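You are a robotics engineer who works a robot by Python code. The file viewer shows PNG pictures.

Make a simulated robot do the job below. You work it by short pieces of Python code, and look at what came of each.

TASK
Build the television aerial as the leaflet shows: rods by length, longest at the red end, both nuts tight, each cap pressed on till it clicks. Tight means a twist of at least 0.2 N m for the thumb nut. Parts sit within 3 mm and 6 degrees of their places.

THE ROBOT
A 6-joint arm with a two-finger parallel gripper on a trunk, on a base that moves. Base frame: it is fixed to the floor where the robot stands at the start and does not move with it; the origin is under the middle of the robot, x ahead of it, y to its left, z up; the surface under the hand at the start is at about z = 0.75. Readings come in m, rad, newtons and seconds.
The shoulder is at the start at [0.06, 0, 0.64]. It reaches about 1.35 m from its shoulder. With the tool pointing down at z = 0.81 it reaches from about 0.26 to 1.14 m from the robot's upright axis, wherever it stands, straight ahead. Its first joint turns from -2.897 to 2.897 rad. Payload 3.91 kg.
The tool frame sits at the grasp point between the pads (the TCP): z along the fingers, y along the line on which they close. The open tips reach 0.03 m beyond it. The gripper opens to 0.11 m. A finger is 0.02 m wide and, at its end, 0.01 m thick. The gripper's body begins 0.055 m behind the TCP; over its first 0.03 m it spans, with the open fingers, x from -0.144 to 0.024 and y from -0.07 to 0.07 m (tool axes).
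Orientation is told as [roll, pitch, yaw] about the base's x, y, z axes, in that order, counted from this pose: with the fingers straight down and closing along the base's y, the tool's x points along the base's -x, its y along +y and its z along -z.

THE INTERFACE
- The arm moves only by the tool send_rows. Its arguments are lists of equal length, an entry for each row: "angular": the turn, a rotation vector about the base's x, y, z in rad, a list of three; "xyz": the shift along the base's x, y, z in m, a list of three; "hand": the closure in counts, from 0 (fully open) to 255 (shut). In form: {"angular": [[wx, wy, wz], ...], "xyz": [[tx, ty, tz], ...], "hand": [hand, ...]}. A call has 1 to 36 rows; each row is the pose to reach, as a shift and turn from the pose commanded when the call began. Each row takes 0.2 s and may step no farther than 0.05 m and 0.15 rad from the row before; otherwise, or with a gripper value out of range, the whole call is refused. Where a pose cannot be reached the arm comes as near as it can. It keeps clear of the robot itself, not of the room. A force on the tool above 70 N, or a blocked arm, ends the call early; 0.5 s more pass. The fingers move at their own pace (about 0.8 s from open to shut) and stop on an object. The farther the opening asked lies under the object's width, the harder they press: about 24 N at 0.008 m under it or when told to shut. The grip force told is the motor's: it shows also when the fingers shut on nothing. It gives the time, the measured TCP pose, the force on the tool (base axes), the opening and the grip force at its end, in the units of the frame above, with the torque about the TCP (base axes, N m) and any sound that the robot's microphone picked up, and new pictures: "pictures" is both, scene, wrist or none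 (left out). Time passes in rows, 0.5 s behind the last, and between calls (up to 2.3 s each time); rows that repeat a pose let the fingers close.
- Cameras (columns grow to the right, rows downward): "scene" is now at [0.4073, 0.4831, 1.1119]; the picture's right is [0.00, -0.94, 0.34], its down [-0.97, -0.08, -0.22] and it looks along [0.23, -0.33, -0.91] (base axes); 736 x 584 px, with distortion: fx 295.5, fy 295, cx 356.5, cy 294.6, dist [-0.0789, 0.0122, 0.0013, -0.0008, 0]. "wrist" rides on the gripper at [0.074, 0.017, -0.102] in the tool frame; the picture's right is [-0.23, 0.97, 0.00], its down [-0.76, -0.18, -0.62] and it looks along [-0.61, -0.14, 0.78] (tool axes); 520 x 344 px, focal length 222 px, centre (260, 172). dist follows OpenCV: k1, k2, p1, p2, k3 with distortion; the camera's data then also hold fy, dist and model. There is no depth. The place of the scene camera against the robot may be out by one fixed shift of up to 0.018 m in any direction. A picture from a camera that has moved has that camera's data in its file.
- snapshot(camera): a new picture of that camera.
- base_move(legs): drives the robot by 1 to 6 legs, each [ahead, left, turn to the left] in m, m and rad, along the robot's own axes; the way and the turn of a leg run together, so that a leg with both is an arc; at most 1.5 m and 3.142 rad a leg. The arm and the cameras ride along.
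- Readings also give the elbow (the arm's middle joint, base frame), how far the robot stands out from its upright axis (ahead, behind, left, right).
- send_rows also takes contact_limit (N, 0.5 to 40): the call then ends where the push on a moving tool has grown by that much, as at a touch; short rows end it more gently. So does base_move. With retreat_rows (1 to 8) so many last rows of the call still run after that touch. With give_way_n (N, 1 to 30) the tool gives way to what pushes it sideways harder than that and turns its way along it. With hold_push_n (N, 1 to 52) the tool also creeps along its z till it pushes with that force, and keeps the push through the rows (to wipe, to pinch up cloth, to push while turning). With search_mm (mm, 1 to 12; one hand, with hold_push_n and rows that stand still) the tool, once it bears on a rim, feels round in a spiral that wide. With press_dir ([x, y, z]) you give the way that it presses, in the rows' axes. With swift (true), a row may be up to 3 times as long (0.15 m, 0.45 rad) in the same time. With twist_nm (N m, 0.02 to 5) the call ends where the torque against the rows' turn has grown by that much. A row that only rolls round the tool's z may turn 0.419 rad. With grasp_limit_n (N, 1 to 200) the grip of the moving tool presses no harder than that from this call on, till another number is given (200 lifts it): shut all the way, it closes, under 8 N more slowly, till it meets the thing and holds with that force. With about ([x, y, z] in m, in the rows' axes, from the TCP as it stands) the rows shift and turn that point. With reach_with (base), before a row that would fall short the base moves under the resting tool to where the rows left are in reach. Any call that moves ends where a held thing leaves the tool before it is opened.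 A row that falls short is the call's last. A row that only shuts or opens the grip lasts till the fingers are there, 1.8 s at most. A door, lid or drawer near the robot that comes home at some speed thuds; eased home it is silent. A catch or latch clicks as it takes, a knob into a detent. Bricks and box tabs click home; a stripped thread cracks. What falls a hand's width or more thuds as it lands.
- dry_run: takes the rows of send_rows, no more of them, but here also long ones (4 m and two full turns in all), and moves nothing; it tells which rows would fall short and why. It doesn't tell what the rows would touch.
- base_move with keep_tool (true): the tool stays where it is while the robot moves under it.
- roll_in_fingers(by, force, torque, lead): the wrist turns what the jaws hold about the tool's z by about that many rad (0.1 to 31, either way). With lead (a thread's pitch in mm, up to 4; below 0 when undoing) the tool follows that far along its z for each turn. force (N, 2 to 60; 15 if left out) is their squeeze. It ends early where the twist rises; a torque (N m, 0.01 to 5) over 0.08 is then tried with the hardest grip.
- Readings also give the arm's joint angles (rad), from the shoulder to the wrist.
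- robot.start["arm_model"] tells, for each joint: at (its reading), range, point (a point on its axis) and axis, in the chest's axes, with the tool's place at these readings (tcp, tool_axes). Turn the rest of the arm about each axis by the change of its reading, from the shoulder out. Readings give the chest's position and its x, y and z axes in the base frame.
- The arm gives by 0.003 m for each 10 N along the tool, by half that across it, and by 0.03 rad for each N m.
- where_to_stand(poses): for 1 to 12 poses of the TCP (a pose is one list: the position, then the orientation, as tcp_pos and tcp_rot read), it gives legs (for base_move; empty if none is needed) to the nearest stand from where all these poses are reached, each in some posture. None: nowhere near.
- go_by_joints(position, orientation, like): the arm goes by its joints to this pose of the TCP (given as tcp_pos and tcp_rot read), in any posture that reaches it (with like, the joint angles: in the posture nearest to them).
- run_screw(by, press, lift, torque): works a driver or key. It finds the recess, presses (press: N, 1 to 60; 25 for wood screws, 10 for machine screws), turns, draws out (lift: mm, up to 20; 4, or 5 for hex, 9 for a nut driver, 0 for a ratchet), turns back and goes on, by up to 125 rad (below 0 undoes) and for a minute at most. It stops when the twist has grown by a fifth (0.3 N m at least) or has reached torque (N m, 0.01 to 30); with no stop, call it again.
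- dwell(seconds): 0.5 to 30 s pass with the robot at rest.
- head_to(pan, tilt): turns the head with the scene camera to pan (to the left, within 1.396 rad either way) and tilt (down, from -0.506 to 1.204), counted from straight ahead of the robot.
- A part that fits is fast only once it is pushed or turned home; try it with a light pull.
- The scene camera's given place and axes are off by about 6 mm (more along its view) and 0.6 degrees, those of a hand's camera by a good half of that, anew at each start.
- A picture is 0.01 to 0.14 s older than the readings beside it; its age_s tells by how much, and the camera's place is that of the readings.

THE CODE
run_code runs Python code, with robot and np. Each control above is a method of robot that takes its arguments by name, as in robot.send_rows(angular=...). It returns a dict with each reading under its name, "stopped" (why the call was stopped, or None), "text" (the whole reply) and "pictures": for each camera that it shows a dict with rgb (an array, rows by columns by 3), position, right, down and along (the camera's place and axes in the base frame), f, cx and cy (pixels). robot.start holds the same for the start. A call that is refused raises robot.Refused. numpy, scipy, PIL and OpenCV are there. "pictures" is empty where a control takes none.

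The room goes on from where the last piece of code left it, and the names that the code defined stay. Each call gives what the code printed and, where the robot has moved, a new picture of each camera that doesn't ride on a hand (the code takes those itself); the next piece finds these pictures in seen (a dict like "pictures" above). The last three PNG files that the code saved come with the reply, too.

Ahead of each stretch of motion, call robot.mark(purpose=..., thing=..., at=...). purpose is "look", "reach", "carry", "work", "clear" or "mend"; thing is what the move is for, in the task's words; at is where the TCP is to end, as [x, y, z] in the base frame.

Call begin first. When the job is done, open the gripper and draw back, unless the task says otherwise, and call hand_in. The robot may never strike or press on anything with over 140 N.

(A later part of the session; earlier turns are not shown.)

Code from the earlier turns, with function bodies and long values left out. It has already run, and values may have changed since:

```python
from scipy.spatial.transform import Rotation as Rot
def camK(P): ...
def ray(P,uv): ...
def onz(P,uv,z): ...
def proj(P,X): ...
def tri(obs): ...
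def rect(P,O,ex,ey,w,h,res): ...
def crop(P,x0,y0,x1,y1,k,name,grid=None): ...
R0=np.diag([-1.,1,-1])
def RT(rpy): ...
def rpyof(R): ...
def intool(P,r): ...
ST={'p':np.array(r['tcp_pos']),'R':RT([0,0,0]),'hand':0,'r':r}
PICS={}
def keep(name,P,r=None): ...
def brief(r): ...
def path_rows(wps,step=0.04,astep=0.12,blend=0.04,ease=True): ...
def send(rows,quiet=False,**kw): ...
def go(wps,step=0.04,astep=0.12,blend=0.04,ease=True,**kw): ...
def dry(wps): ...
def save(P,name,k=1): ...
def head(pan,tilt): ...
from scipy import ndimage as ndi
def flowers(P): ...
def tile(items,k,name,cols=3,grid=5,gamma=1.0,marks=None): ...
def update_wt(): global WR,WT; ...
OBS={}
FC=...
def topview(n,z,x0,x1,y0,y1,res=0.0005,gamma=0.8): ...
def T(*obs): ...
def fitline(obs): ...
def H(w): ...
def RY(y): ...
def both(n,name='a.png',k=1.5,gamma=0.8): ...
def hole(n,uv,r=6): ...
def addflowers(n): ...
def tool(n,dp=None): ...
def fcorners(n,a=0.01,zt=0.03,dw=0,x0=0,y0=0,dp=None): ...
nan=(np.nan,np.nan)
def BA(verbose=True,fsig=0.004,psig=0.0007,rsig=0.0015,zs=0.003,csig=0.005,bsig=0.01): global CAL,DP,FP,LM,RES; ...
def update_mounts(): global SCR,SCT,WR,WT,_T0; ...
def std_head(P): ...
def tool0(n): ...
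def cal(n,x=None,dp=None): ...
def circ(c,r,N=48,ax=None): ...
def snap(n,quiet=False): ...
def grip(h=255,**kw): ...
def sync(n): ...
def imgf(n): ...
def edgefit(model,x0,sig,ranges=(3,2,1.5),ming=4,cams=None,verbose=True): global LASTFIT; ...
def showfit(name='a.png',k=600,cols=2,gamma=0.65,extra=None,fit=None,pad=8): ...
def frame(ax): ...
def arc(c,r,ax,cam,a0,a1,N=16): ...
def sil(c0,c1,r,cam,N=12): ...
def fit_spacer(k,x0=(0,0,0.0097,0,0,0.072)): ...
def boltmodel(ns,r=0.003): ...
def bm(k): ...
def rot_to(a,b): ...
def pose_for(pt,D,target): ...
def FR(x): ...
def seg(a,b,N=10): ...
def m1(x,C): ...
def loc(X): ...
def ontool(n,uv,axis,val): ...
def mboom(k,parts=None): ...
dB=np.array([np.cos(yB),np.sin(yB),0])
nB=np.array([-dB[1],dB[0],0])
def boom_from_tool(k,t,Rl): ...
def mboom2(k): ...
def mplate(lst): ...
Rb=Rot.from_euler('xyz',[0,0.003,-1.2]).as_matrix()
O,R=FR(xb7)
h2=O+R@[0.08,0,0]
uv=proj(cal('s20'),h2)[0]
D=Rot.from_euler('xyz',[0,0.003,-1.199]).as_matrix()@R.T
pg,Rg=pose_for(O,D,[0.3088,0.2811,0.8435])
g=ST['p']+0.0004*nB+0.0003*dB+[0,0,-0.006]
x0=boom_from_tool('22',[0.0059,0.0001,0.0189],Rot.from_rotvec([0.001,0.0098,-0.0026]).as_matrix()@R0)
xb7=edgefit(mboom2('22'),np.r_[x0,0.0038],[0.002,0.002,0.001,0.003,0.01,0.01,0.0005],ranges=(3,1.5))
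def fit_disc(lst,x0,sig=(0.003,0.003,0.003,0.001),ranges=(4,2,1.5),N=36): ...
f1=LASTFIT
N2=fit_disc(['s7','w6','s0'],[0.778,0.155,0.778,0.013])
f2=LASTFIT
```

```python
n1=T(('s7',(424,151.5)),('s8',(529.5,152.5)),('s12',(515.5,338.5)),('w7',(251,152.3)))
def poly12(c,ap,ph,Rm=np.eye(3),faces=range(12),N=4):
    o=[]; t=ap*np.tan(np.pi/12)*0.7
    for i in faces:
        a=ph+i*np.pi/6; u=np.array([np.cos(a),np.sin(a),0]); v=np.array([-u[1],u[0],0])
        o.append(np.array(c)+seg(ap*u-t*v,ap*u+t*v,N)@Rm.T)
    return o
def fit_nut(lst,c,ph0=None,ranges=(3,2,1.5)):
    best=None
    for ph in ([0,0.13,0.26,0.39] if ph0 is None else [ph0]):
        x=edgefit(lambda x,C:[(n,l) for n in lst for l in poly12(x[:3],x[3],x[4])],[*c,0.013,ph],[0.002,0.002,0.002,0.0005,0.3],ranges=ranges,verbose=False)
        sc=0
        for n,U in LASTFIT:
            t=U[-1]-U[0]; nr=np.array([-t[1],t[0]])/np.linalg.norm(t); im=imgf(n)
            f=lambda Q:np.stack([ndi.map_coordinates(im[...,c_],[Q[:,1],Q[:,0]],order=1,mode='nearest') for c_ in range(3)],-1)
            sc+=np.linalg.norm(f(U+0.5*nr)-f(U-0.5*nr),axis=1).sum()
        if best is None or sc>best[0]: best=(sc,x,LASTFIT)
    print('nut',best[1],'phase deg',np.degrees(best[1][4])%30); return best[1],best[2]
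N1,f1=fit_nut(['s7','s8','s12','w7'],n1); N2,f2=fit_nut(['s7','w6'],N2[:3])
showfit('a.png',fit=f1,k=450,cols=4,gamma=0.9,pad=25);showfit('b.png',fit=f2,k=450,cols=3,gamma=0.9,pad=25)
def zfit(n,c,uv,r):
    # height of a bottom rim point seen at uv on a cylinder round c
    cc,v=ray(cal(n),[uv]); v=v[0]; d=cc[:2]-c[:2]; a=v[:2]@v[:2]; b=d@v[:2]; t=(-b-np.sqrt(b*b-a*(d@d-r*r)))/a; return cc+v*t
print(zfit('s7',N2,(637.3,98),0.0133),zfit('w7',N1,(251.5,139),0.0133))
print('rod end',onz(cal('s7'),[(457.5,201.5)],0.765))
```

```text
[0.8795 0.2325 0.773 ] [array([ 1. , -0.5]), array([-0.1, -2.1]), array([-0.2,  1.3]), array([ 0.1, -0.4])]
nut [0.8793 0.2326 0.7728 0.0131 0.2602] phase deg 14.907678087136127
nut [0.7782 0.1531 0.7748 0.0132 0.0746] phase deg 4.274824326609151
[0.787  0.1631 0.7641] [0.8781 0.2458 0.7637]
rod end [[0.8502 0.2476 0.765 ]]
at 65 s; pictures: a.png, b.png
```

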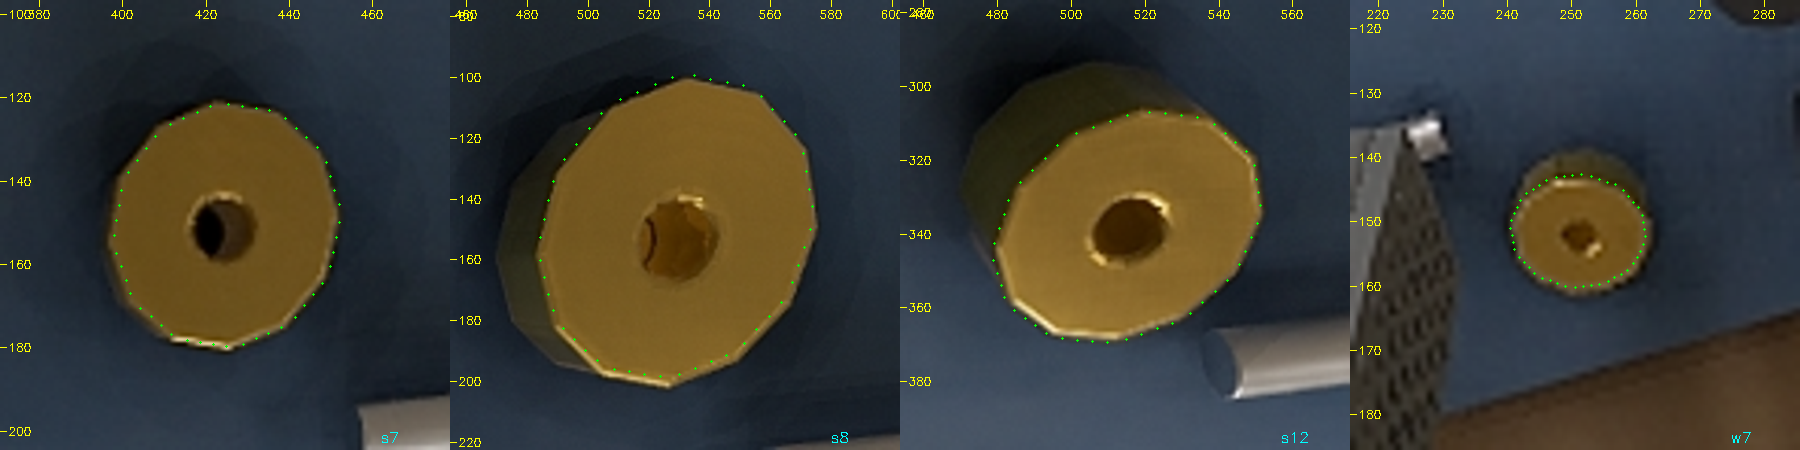

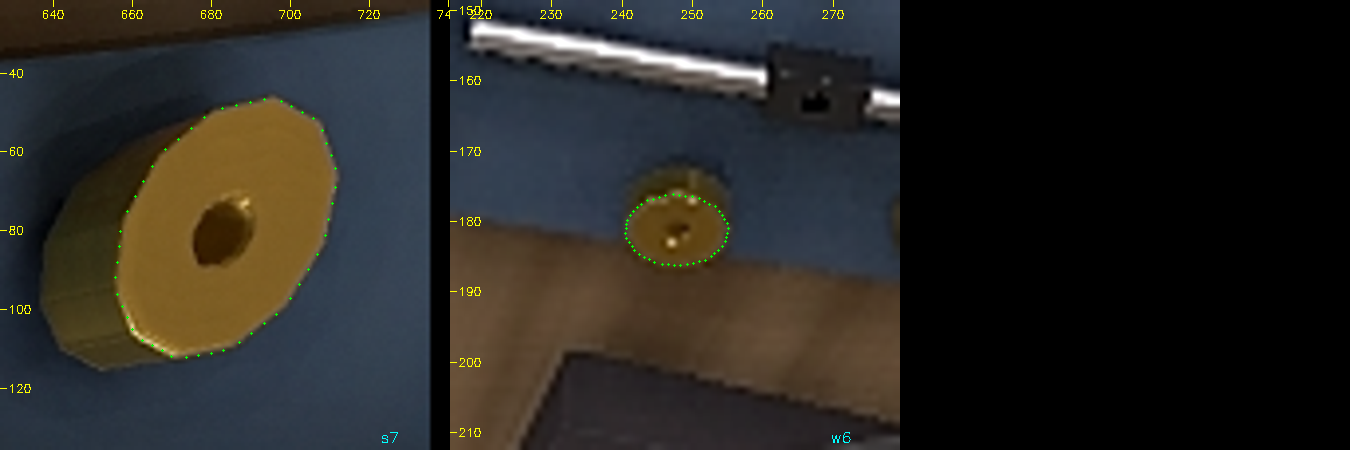

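```python
sync('22')
robot.mark(purpose='clear',thing='boom',at=[0.31,0.276,0.91])
g=ST['p'].copy()
r=send([(g,ST['R'],H(0.04)),(g,ST['R'],H(0.04))],quiet=True)
yN=np.radians(34.3)
robot.mark(purpose='reach',thing='first thumb nut',at=[N2[0],N2[1],0.7935])
r=go([([g[0],g[1],0.915],),([0.42,0.25,0.92],RY(-0.85)),([0.74,0.16,0.87],RY(yN-0.12)),([N2[0],N2[1],0.815],RY(yN))],step=0.045,astep=0.135,blend=0.025)
p,T_=snap('23'); both('23')
c=tri([(cal('s23'),hole('s23',proj(cal('s23'),N2[:3]-[0,0,0.0015])[0],16)),(cal('w23'),proj(cal('w23'),N2[:3]-[0,0,0.0015])[0])])[0]; print(c)
Nm,f1=fit_nut(['s23','w23'],c,N2[4],ranges=(6,3,1.5)); showfit('b.png',fit=f1,gamma=0.9,pad=25)
```

```text
t 69.4 stop None p [0.78, 0.1525, 0.8143] rot [0.003, 0.003, 0.597] F [0.1, 0.4, -0.5] T [0.01, 0.01, -0.05] w 0.0398 g 0.1
   > joints allow a turn about the tool's z of: [3.316, -2.618]
true tcp [0.7794 0.1529 0.8139] [0.0033 0.0024 0.5965]  cmd-true mm [-1.2  0.2  1.1] mrad [-1.4 -3.8  2.1]
[0.7796 0.153  0.7713]
nut [0.7815 0.1554 0.7736 0.0111 0.0068] phase deg 0.3918238163922575
at 69 s; pictures: scene, a.png, b.png
```

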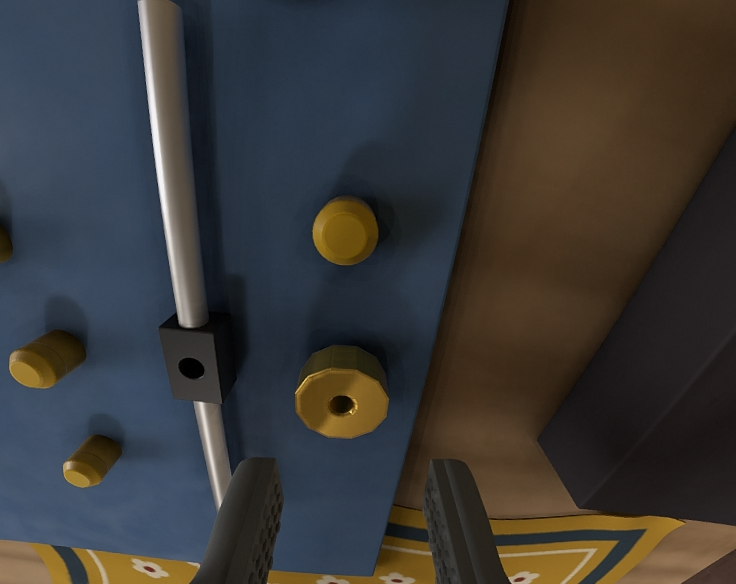

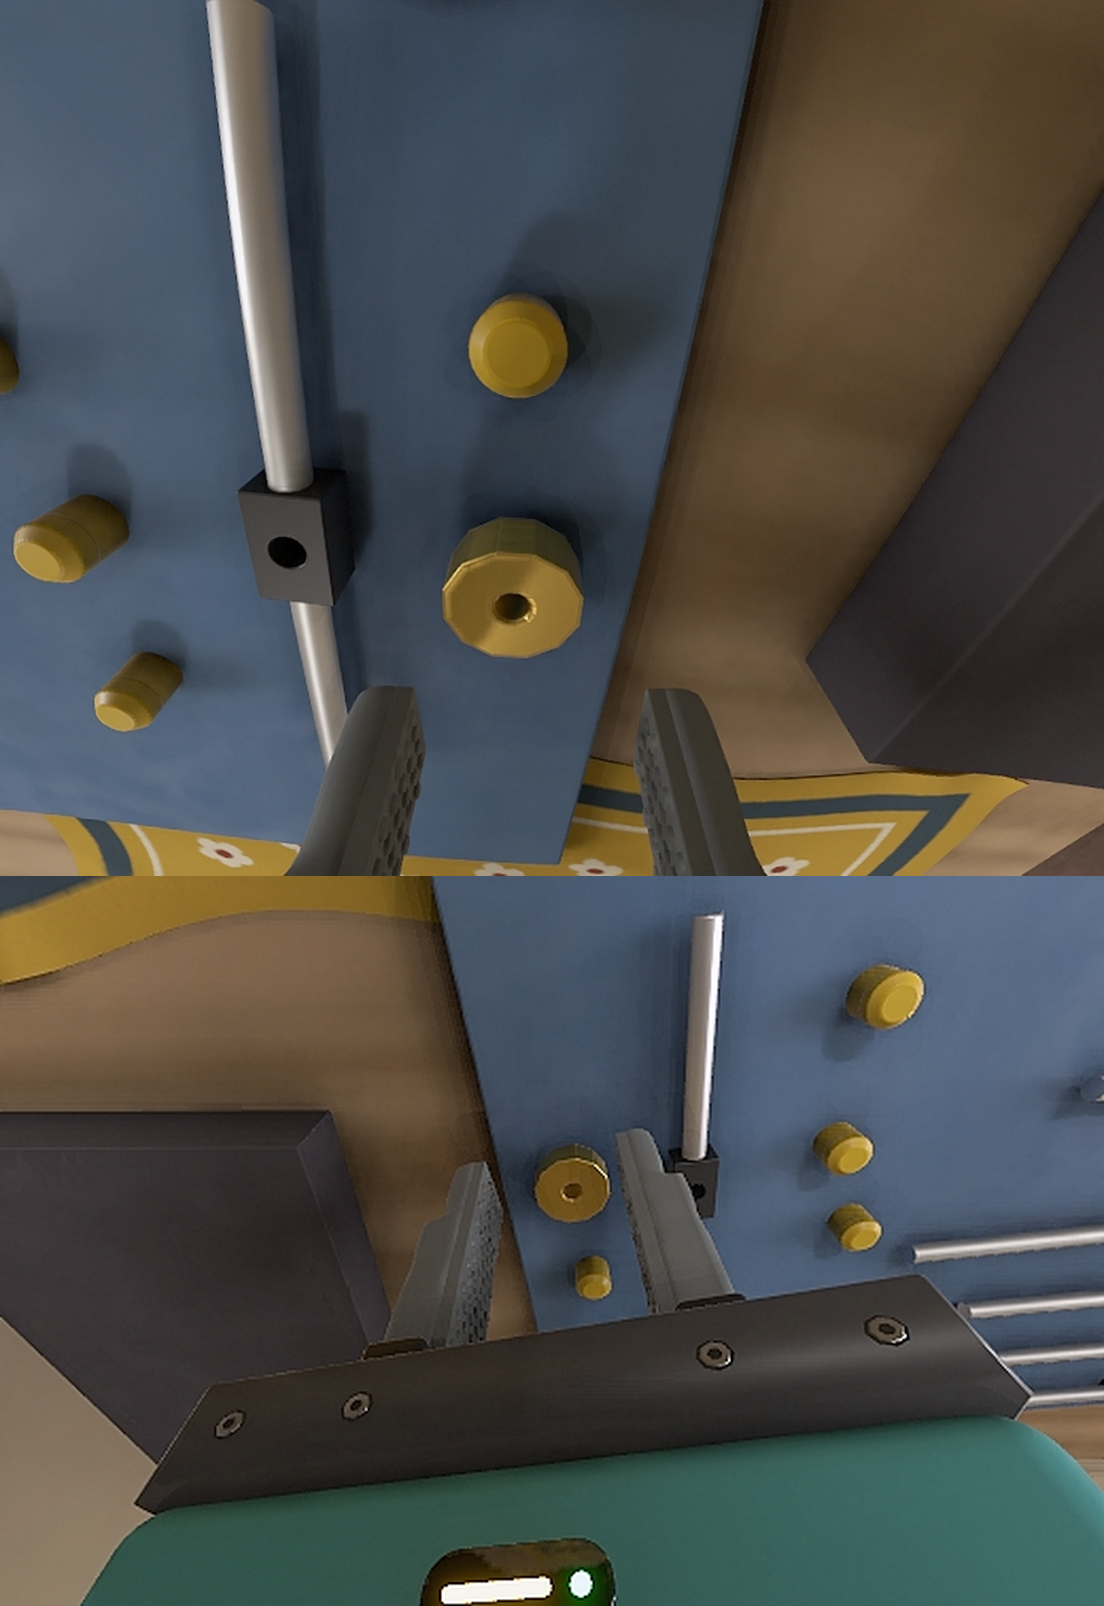

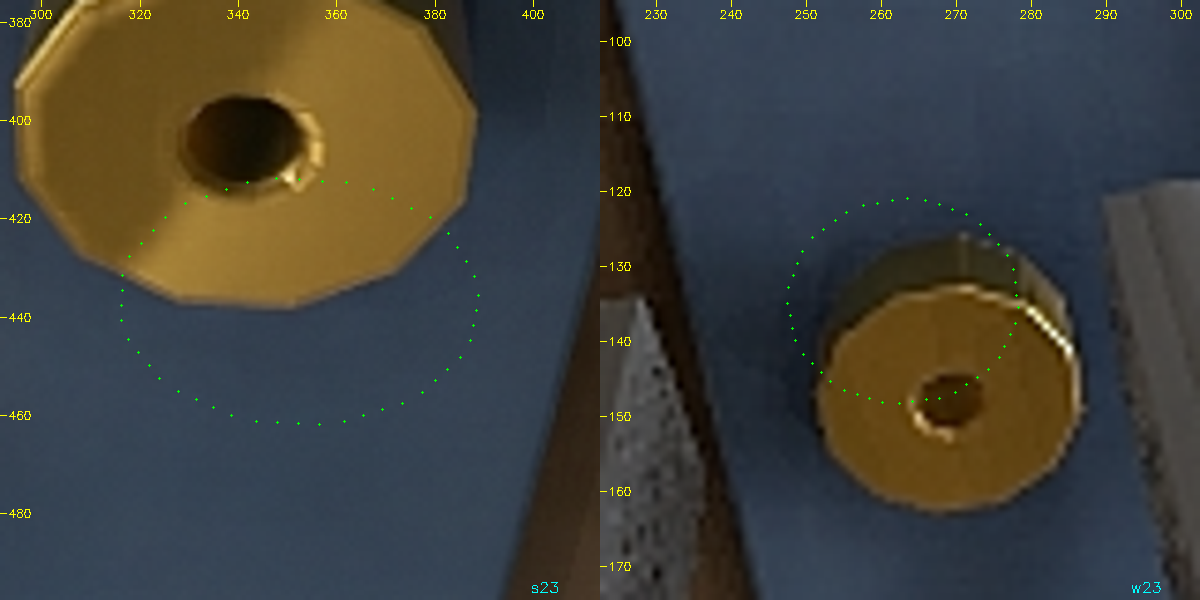

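```python
c=T(('s23',(342,404)),('w23',(269,147.7)))
print('h7',T(('s23',hole('s23',(191.5,367.5),18)),('w23',(329,148.5))),LM['h7'])
print(proj(cal('s23'),fcorners('s23',*FP)))
print(proj(cal('s23'),N2[:3]),proj(cal('w23'),N2[:3]))
ks=[k for k in LM if k[0]=='f']; U=proj(cal('s23'),[LM[k] for k in ks]); print([(np.round(u,1),np.round(U[np.linalg.norm(U-u,axis=1).argmin()],1)) for u in flowers(PICS['s23'])])
print(tool('w23'),PICS['w23']['position'],PICS['s23']['position'])
```

```text
[0.7905 0.1646 0.772 ] [array([1.7, 0.2]), array([ 0.6, -0.1])]
[0.7752 0.2077 0.7712] [array([-2.1, -0. ]), array([-0.7, -0.2])]
h7 [0.7752 0.2077 0.7712] [0.7769 0.2071 0.7709]
[[276.7312 455.2234]
 [284.6288 497.9559]
 [432.2522 456.2288]
 [423.9037 498.8615]]
[[352.5649 450.1656]] [[261.5851 131.2416]]
[(array([149. , 568.7]), array([150.1, 568.1]))]
(array([0.7794, 0.1529, 0.8139]), array([[-0.8273, -0.5618, -0.0038],
       [-0.5618,  0.8273,  0.0014],
       [ 0.0024,  0.0033, -1.    ]])) [0.7087 0.1249 0.9153] [0.8309 0.1871 0.8301]
at 69 s; pictures: none, as the robot has not moved
```

```python
its=[]
for N in (N2[:3],N1[:3]):
  for n in ['s0','w6','w7','w8','s12','w12','w15','w19','w23']:
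    uv=proj(cal(n),[N[0],N[1],0.7725])[0]
    its.append((n,*np.clip(uv,-100,700),30,[proj(cal(n),circ([N[0],N[1],0.7725],0.0133))]))
tile(its,300,'a.png',6,gamma=0.7)
a2=robot.snapshot(camera='scene')['pictures']['scene']; PICS['tmp']=dict(a2,name='tmp',head=[0,0]); print(hole('tmp',(342,404),16),hole('s23',(342,404),16)); del PICS['tmp']
```

```text
[339.8555 404.7078] [339.8649 404.7007]
at 69 s; pictures: a.png
```

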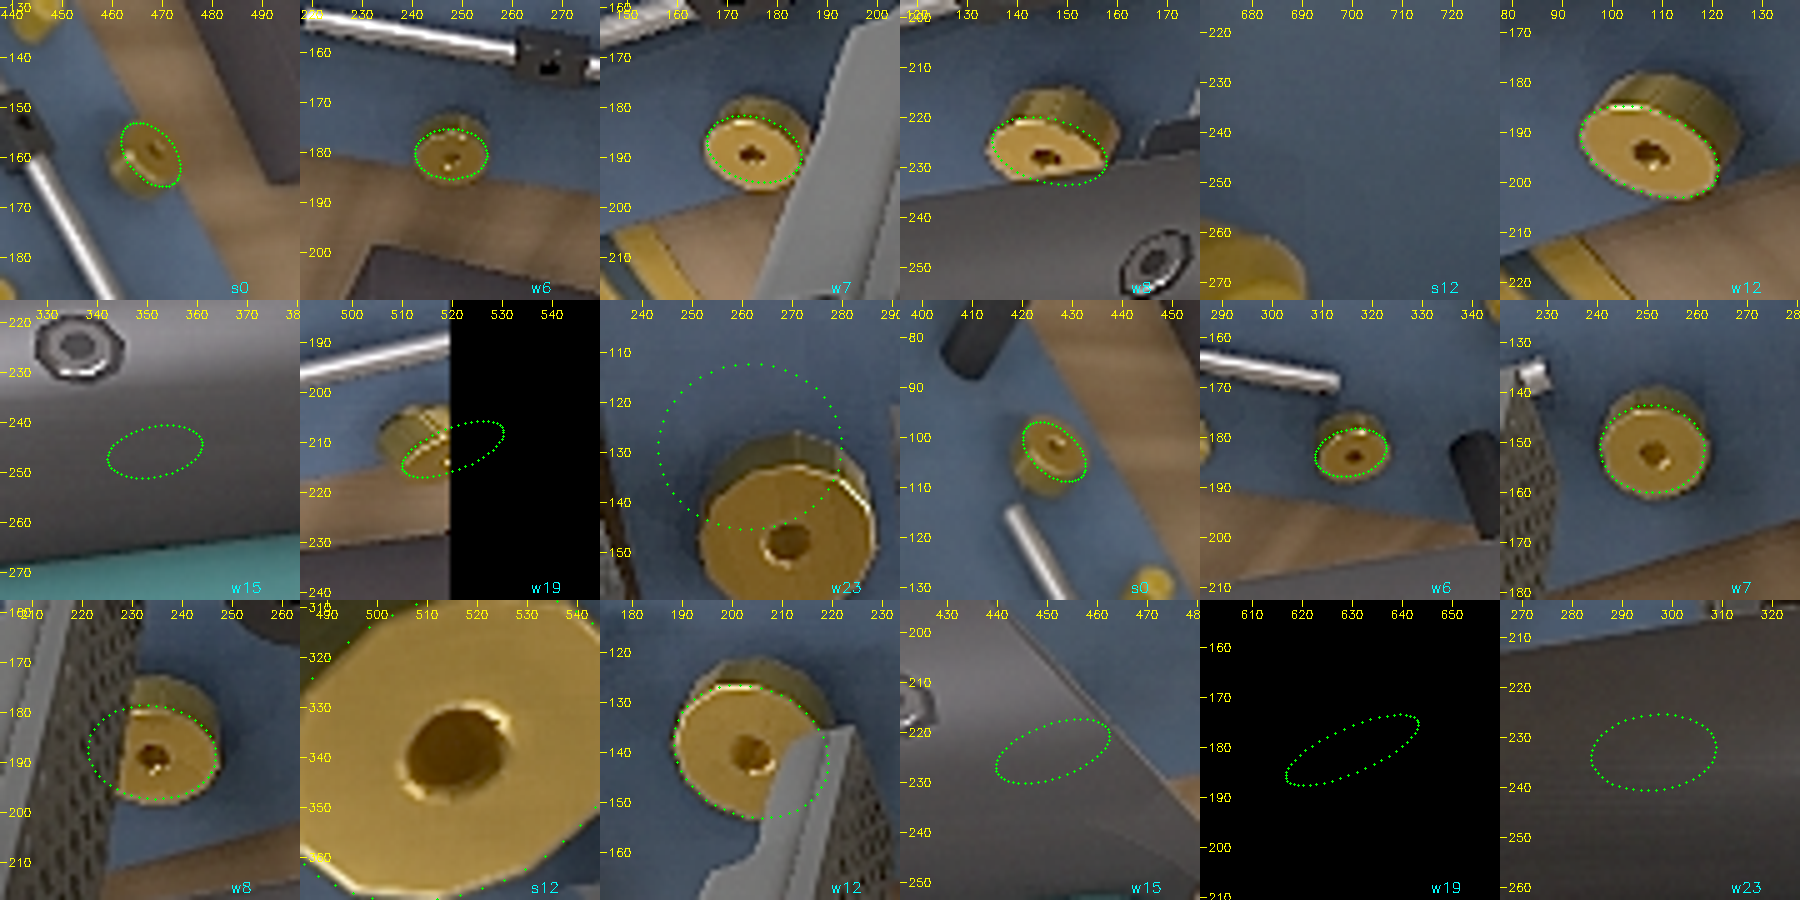

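```python
Nm,f1=fit_nut(['s23','w23'],c,None,ranges=(3,2,1.5)); showfit('b.png',fit=f1,gamma=0.9,pad=25)
U=proj(cal('s23'),fcorners('s23',*FP))
U9=proj(cal('s15'),fcorners('s15',*FP))
tile([('s23',278,478,30,[U]),('s23',428,478,30,[U]),('s23',191.5,367.5,20,[[hole('s23',(191.5,367.5),18)]]),('w23',329,148.5,10)],600,'a.png',2,gamma=0.7)
print(T(('s23',(345,233)),('w23',(279.3,190))),T(('s7',(541,108)),('w6',(283.5,182.3))))
```

```text
nut [0.7903 0.1653 0.7728 0.0135 0.0188] phase deg 1.0799848518942228
[0.8318 0.1917 0.768 ] [array([0.1, 0. ]), array([ 0., -0.])]
[0.8345 0.1913 0.7692] [array([-0.3,  0.3]), array([-0.1,  0.1])]
[0.8318 0.1917 0.768 ] [0.8345 0.1913 0.7692]
at 69 s; pictures: b.png, a.png
```

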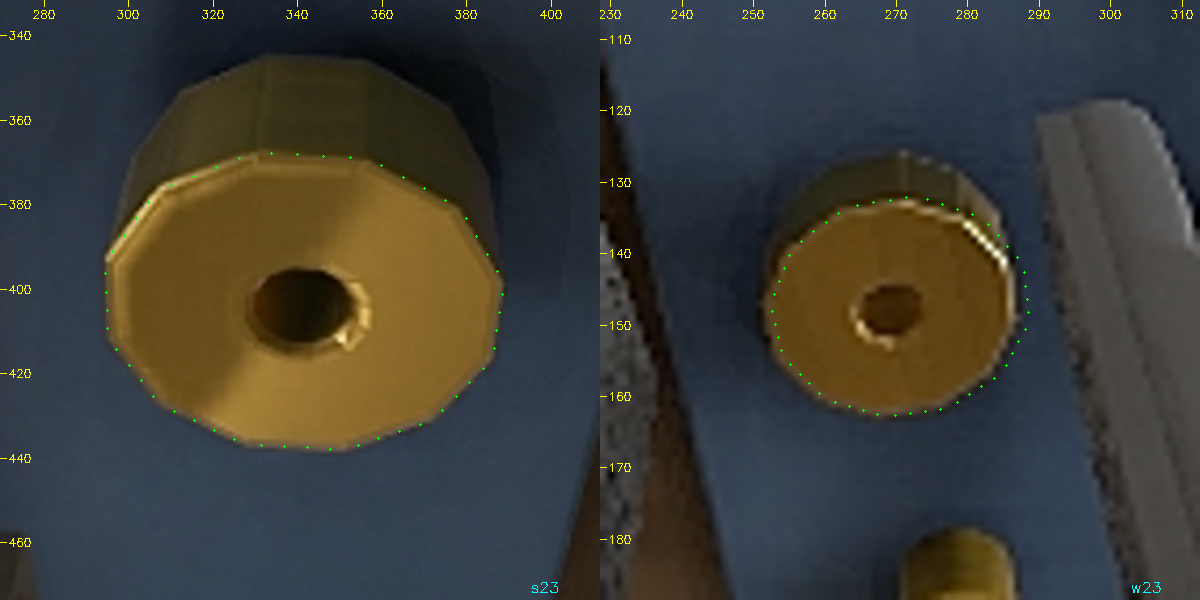

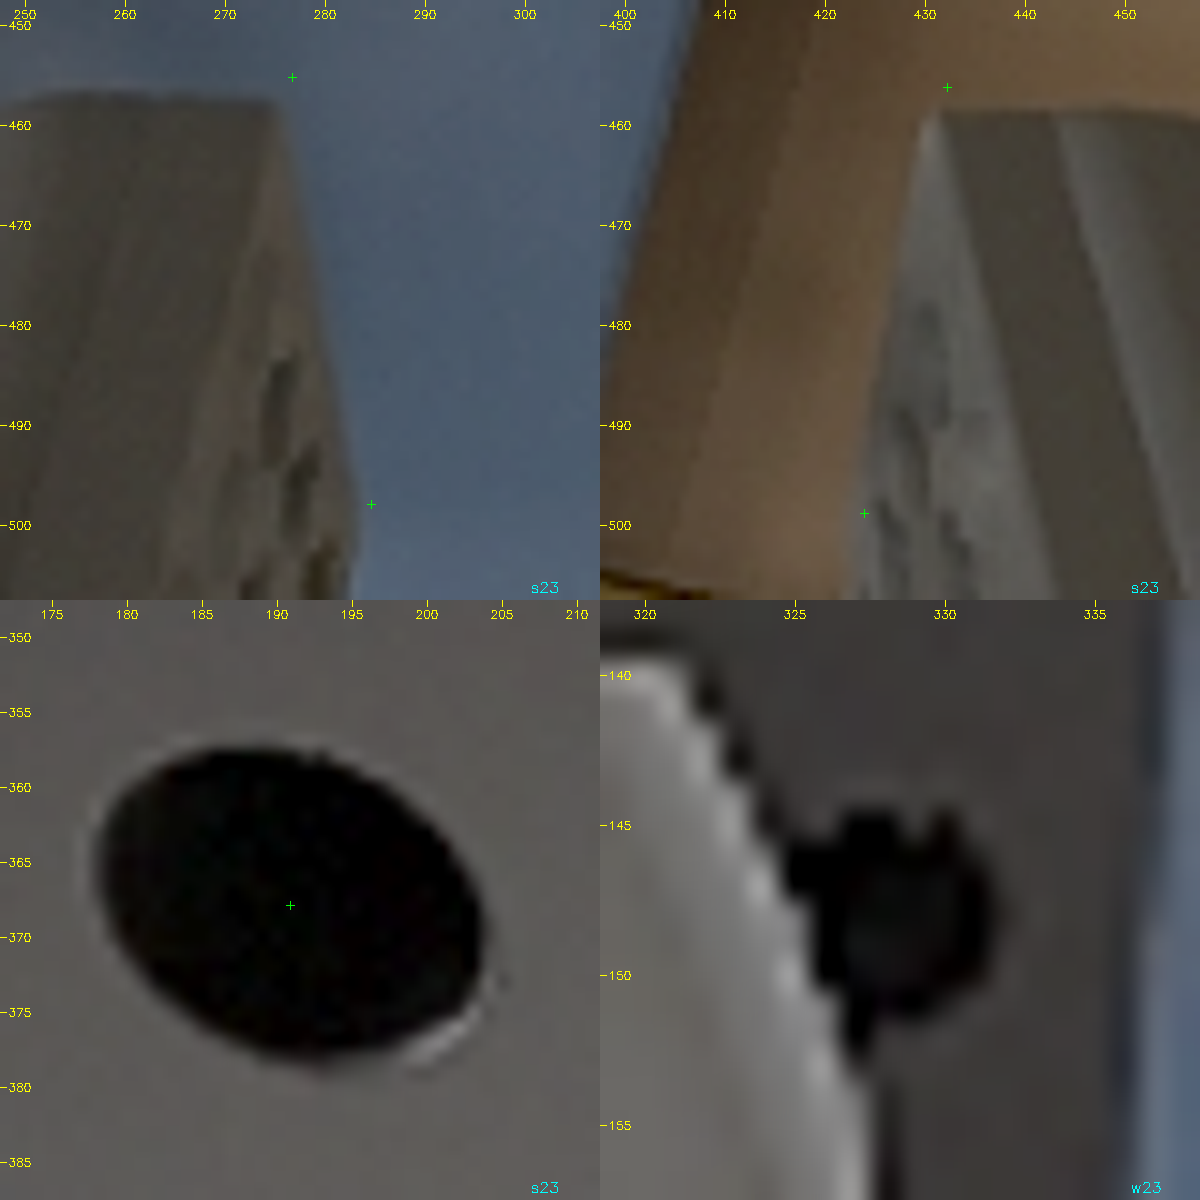

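```python
FC['s23']=[(275.4,457.6),nan,(430.2,458.4),nan]
OBS['h7']['s23']=np.array([190.9,367.8]); OBS['h7']['w23']=np.array([328.3,148.0])
for n in ['s23','s13','w13','w15','w14','w12','w19']: print(n,addflowers(n))
for k,n in [('h4','s15'),('h5','s15'),('h6','s15'),('bh2','s15'),('bh1','w15'),('h7','w12'),('h7','w8'),('h6','s13'),('h2','s12')]:
    Q=cal(n); uv=proj(Q,LM[k])[0]; dist=np.linalg.norm(Q['position']-LM[k]); c_=hole(n,uv,int(np.ceil(Q['f']*0.0033/dist*1.5+1.5)))
    if c_ is not None and np.linalg.norm(c_-uv)<3: OBS[k][n]=c_; print(k,n,np.round(c_-uv,1))
BA(bsig=1e-6,psig=0.0005,zs=0.001)
Nm,f1=fit_nut(['s23','w23'],Nm[:3],Nm[4],ranges=(3,2,1.5)); showfit('b.png',fit=f1,gamma=0.9,pad=25)
print(zfit('s23',Nm,(344,345),0.0135))
```

```text
s23 1
s13 0
w13 16
w15 8
w14 5
w12 7
w19 3
h4 s15 [1.2 0. ]
h5 s15 [1.4 0.3]
h6 s15 [1.1 0.3]
bh2 s15 [1.  0.2]
bh1 w15 [-0.7 -0.3]
h7 w12 [ 1.3 -1.1]
h7 w8 [-0.2 -0.3]
h6 s13 [ 0.8 -0.3]
cal [  5.5   7.6  -3.7   3.5  -5.2 -14.9  -3.1   3.    7.1  -2.   -0.   -3.   -2.9  -6.   -1.2  -0.   -0.9  -2.8  -2.1  -0.3  -1.2  -2.8  -1.4  -0.   -0.   -0. ]
sd  [0.1 0.1 0.5 0.3 0.4 0.8 1.  0.8 0.6 0.3 0.5 0.8 1.5 0.7 0.7 1.  1.4 1.  1.1 0.3 0.7 1.5 0.5 0.  0.  0. ]
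fp [ 9.68 28.67  0.85  0.16 -0.41] [0.05 0.77 0.08 0.26 0.27] cost 114.76833218694668
{'s0': 0.04, 's6': 0.04, 'w7': 0.05, 'w12': 0.04, 'w5': 0.05, 'w6': 0.11, 'w13': 0.03, 'w14': 0.03, 's5': 0.04, 's23': 0.04, 'w19': 0.04, 's4': 0.04, 'w15': 0.06, 'w4': 0.06, 's7': 0.02, 'w23': 0.26, 'w8': 0.01, 's15': 0.05, 's13': 0.02, 'Fs4': 0.49, 'Fs5': 0.31, 'Fs6': 0.28, 'Fw5': 0.22, 'Fs7': 0.4, 'Fw7': 0.38, 'Fs23': 0.47}
15 [ 0.39 -0.05 -0.09 -0.9  -0.26  0.11]
19 [ 0.4   0.53 -0.15  0.91 -0.33  1.33]
23 [ 0.55 -0.06  0.12 -0.06 -0.75 -0.43]
4 [ 0.12 -0.09 -0.05 -0.15  0.22  0.24]
5 [-0.69  0.49  0.    1.92  1.27  0.01]
6 [-0.45 -0.21 -0.55  0.31  0.14 -0.08]
7 [-0.08 -0.14 -0.39 -0.09 -1.62  0.2 ]
8 [ 0.1  -0.01 -0.05  0.05 -0.11  0.1 ]
nut [0.7912 0.1647 0.7726 0.0136 0.021 ] phase deg 1.2017397566224606
[0.8027 0.1719 0.7611]
at 69 s; pictures: b.png
```

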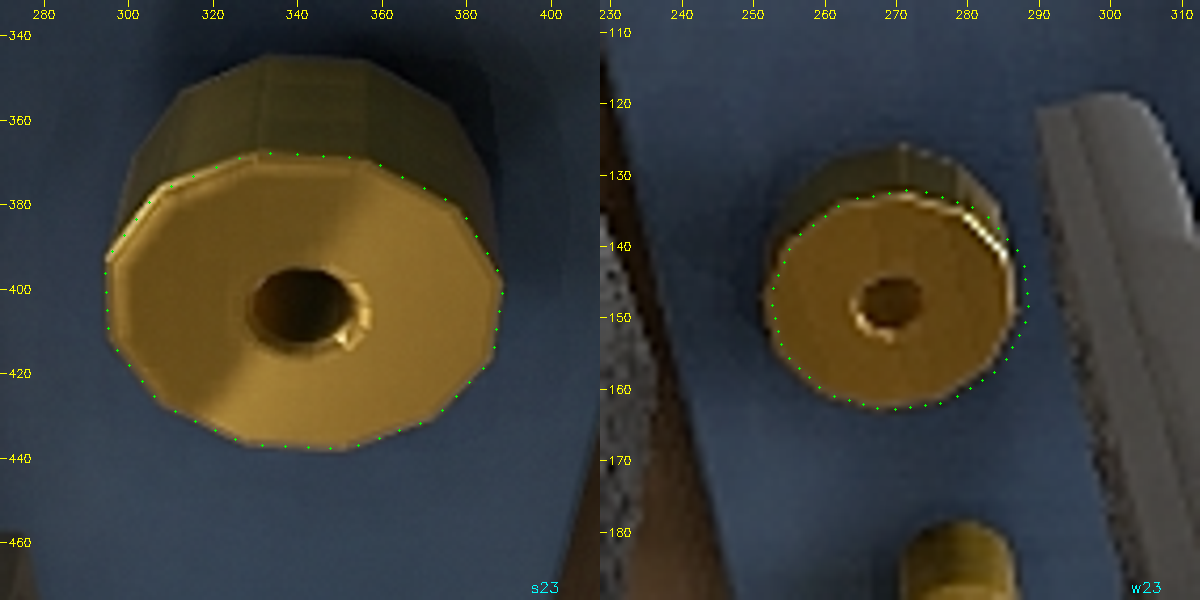

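```python
sync('23')
robot.mark(purpose='reach',thing='first thumb nut',at=[Nm[0],Nm[1],0.7928])
yN=np.radians(31.2); g=np.array([Nm[0],Nm[1]-0.0002,0.7928])
r=go([([g[0],g[1],0.808],RY(yN)),(g,)],step=0.012,blend=0.004)
p,T_=snap('24')
Nm2,f1=fit_nut(['s24','w24'],Nm[:3],Nm[4],ranges=(5,3,1.5)); showfit('b.png',fit=f1,gamma=0.9,pad=25); print(T_.T@(Nm2[:3]-p)*1000)
```

```text
t 70.6 stop None p [0.7899, 0.164, 0.7939] rot [-0.003, -0.002, 0.55] F [-0.2, 1.6, -0.1] T [0.01, -0.01, 0.03] w 0.0398 g 0.1
   > joints allow a turn about the tool's z of: [3.316, -2.618]
true tcp [0.7896 0.1647 0.7936] [-0.0027 -0.0021  0.5476]  cmd-true mm [ 1.6 -0.2 -0.8] mrad [ 1.2  3.2 -3. ]
nut [ 0.7918  0.1641  0.7703  0.013  -0.5265] phase deg 29.83170529633041
[-1.5221 -1.5931 23.2274]
at 71 s; pictures: scene, b.png
```

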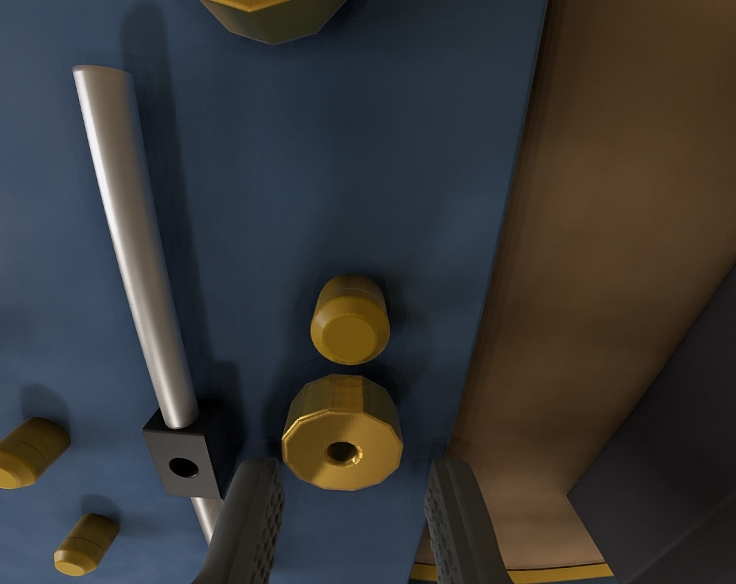

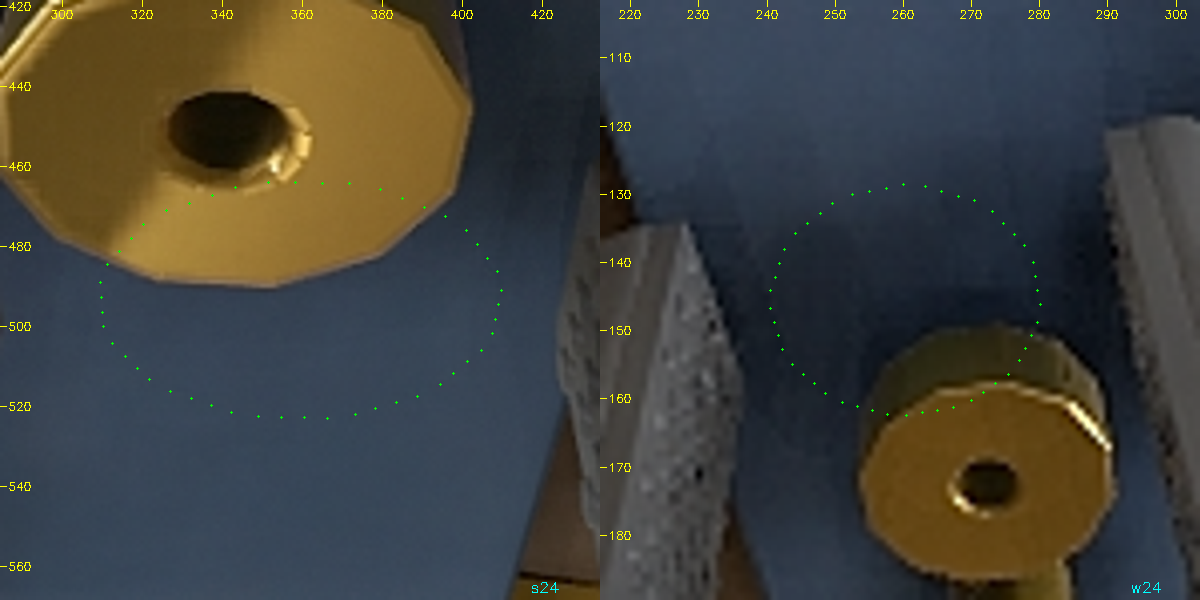

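```python
c=T(('s24',(343.5,453)),('w24',(272.3,172.7))); print('in tool',T_.T@(c-p)*1000, 'moved',(c-Nm[:3])*1000)
Nm2,f1=fit_nut(['s24','w24'],c,None); showfit('b.png',fit=f1,gamma=0.9,pad=25)
print('cap',onz(cal('s24'),[(349.5,338)],0.774),onz(cal('s23'),[(345,235)],0.774))
print('h7',onz(cal('s24'),[hole('s24',(184,467),22)],0.771))
print(ST['r']['text'])
both('24')
```

```text
[0.8081 0.1785 0.7736] [array([-0.2, -0. ]), array([-0.1,  0. ])]
in tool [-22.9386   2.2557  19.9977] moved [16.8634 13.8505  0.9838]
nut [ 0.808   0.179   0.7738  0.0131 -0.027 ] phase deg 28.454198258850095
cap [[0.8345 0.1929 0.774 ]] [[0.834  0.1917 0.774 ]]
h7 [[0.7783 0.2075 0.771 ]]
time_s: 70.6
tcp_pos: [0.7899, 0.164, 0.7939]
tcp_rot: [-0.003, -0.002, 0.55]
contact_force: [-0.2, 1.6, -0.1]
torque: [0.01, -0.01, 0.03]
gripper_width: 0.0398
grip_force: 0.1
joint angles: [-0.222, 0.312, 0.0, 1.688, -0.002, 1.133, -0.325]
elbow: [0.2832, 0.0499, 1.1908]
joints allow a turn about the tool's z of: [3.316, -2.618]
robot x, y, heading: [0.0, 0.003, -0.001]
stands out: [0.904, 0.305, 0.305, 0.305]
chest position: [0.0621, 0.0012, 0.6394]
chest axes: [[1.0, 0.0, -0.0044], [0.0, 1.0, -0.0008], [0.0044, 0.0008, 1.0]]
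head pan, tilt: [-0.002, 0.419]
at 71 s; pictures: b.png, a.png
```

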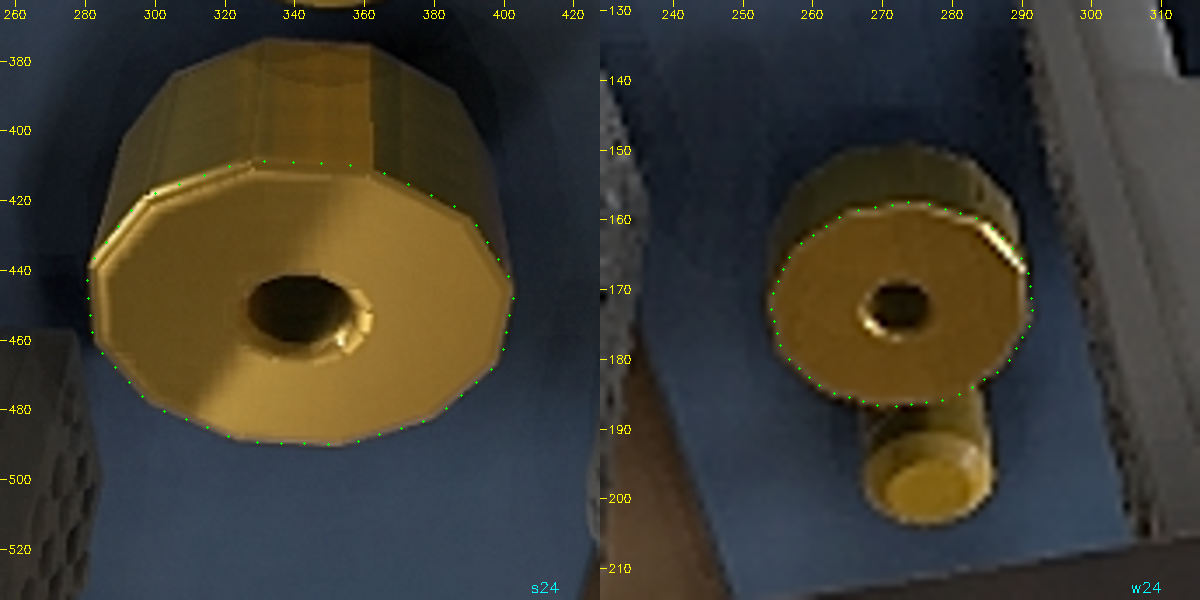

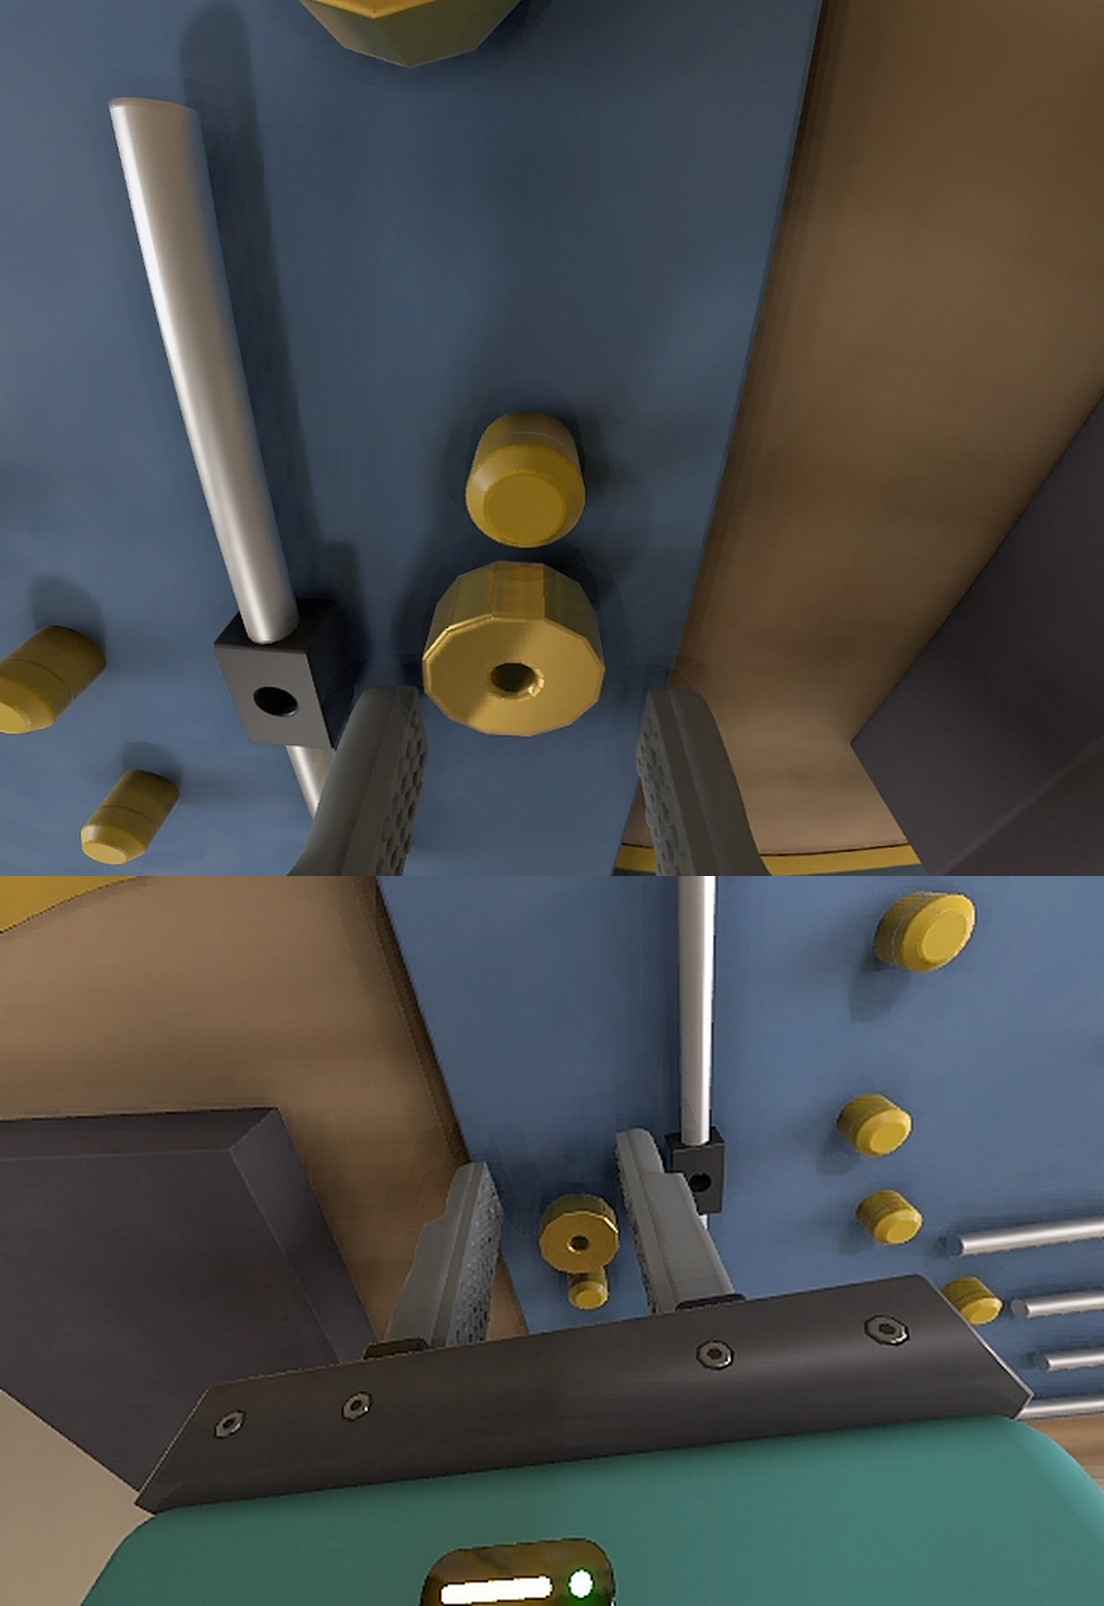

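```python
sync('24')
robot.mark(purpose='mend',thing='first thumb nut',at=[Nm2[0],Nm2[1],0.7935])
yN=np.radians(28.7); g=np.array([Nm2[0],Nm2[1]-0.0002,0.7935])
r=go([(g,RY(yN),H(0.034))],step=0.012)
p,T_=snap('25')
def nutguess(k):
    # centre of the brass top face's dark hole near the fingertips
    p,T_=tool('w'+k); return T(('s'+k,hole('s'+k,proj(cal('s'+k),g-[0,0,0.02])[0],20)),('w'+k,hole('w'+k,proj(cal('w'+k),g-[0,0,0.02])[0],7)))
Nm3,f1=fit_nut(['s25','w25'],Nm2[:3],Nm2[4],ranges=(6,3,1.5)); showfit('b.png',fit=f1,gamma=0.9,pad=25); print(T_.T@(Nm3[:3]-p)*1000)
```

```text
t 71.8 stop None p [0.8092, 0.1792, 0.7937] rot [-0.003, -0.002, 0.505] F [-0.1, -0.4, 0.0] T [0.02, -0.01, -0.01] w 0.0347 g 0.1
   > joints allow a turn about the tool's z of: [3.142, -2.618]
true tcp [0.808  0.1794 0.7943] [-0.004   0.0007  0.5047]  cmd-true mm [ 0.  -0.6 -0.8] mrad [ 3.8  1.3 -3.8]
nut [ 0.8085  0.1787  0.7756  0.0131 -0.0409] phase deg 27.656060999982476
[-0.1197 -0.7483 18.7015]
at 72 s; pictures: scene, b.png
```

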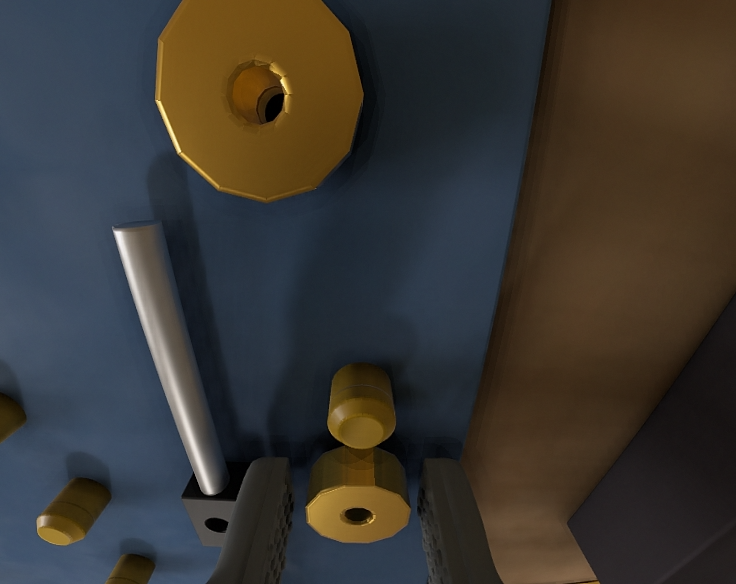

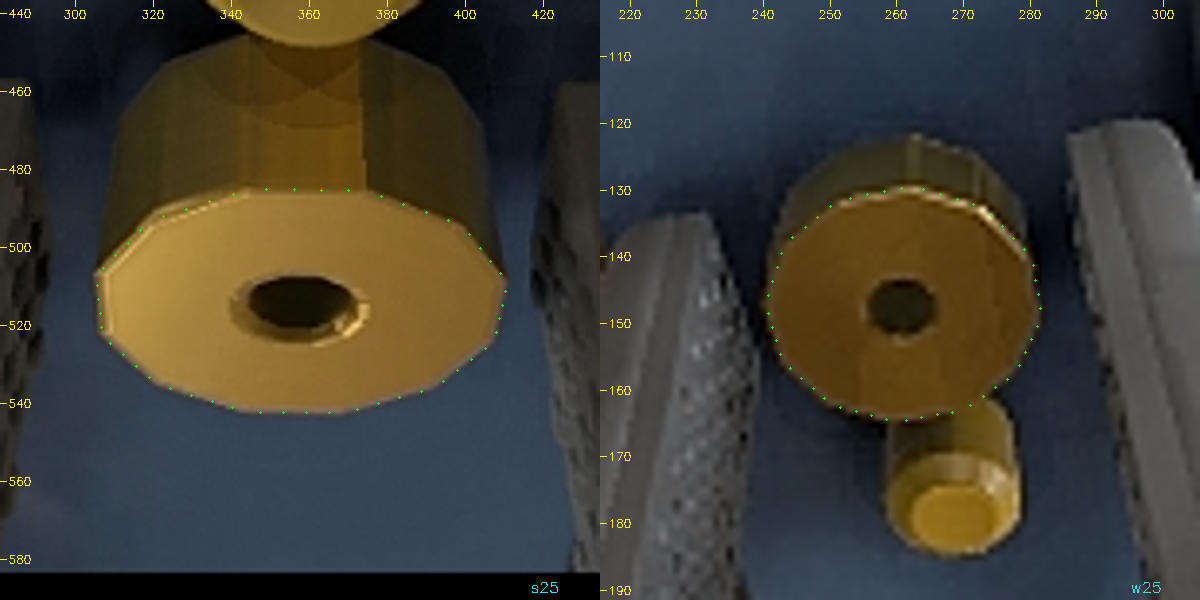

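```python
sync('25')
print('nut bottom',zfit('w25',Nm3,(262,121.7),0.0136))
g=np.array([Nm3[0],Nm3[1],0.7948]); Rg=RY(np.radians(27.9))
r=send([(g,Rg,255),(g,Rg,255),(g,Rg,255)])
B2=np.array([0.3377,0.2069,0.855]);B1=np.array([0.2796,0.356,0.855])
robot.mark(purpose='carry',thing='first thumb nut',at=[B2[0],B2[1],0.889])
if 0.022<r['gripper_width']<0.028:
    r=go([(g+[0,0,0.04],),([0.72,0.19,0.89],RY(0.85)),([0.40,0.205,0.925],RY(2.35)),([B2[0],B2[1],0.909],RY(2.6))],step=0.04,astep=0.135,blend=0.02)
    p,T_=snap('26'); both('26')
```

```text
nut bottom [0.7952 0.1756 0.7652]
t 73.0 stop None p [0.8085, 0.1776, 0.7948] rot [0.004, -0.004, 0.483] F [-0.4, 0.6, 0.3] T [0.01, -0.01, 0.02] w 0.026 g 24.3
   > mean force: [0.22, -0.12, 0.33]
   > joints allow a turn about the tool's z of: [3.142, -2.618]
t 77.7 stop None p [0.337, 0.2075, 0.9087] rot [0.002, -0.006, 2.592] F [0.6, -0.7, -1.0] T [-0.01, 0.01, 0.0] w 0.026 g 23.6
   > joints allow a turn about the tool's z of: [4.887, -1.047]
true tcp [0.336  0.2069 0.9092] [ 0.0015 -0.0056  2.5937]  cmd-true mm [ 1.7 -0.  -0.2] mrad [-1.6 -5.6  6.3]
at 78 s; pictures: scene, a.png
```

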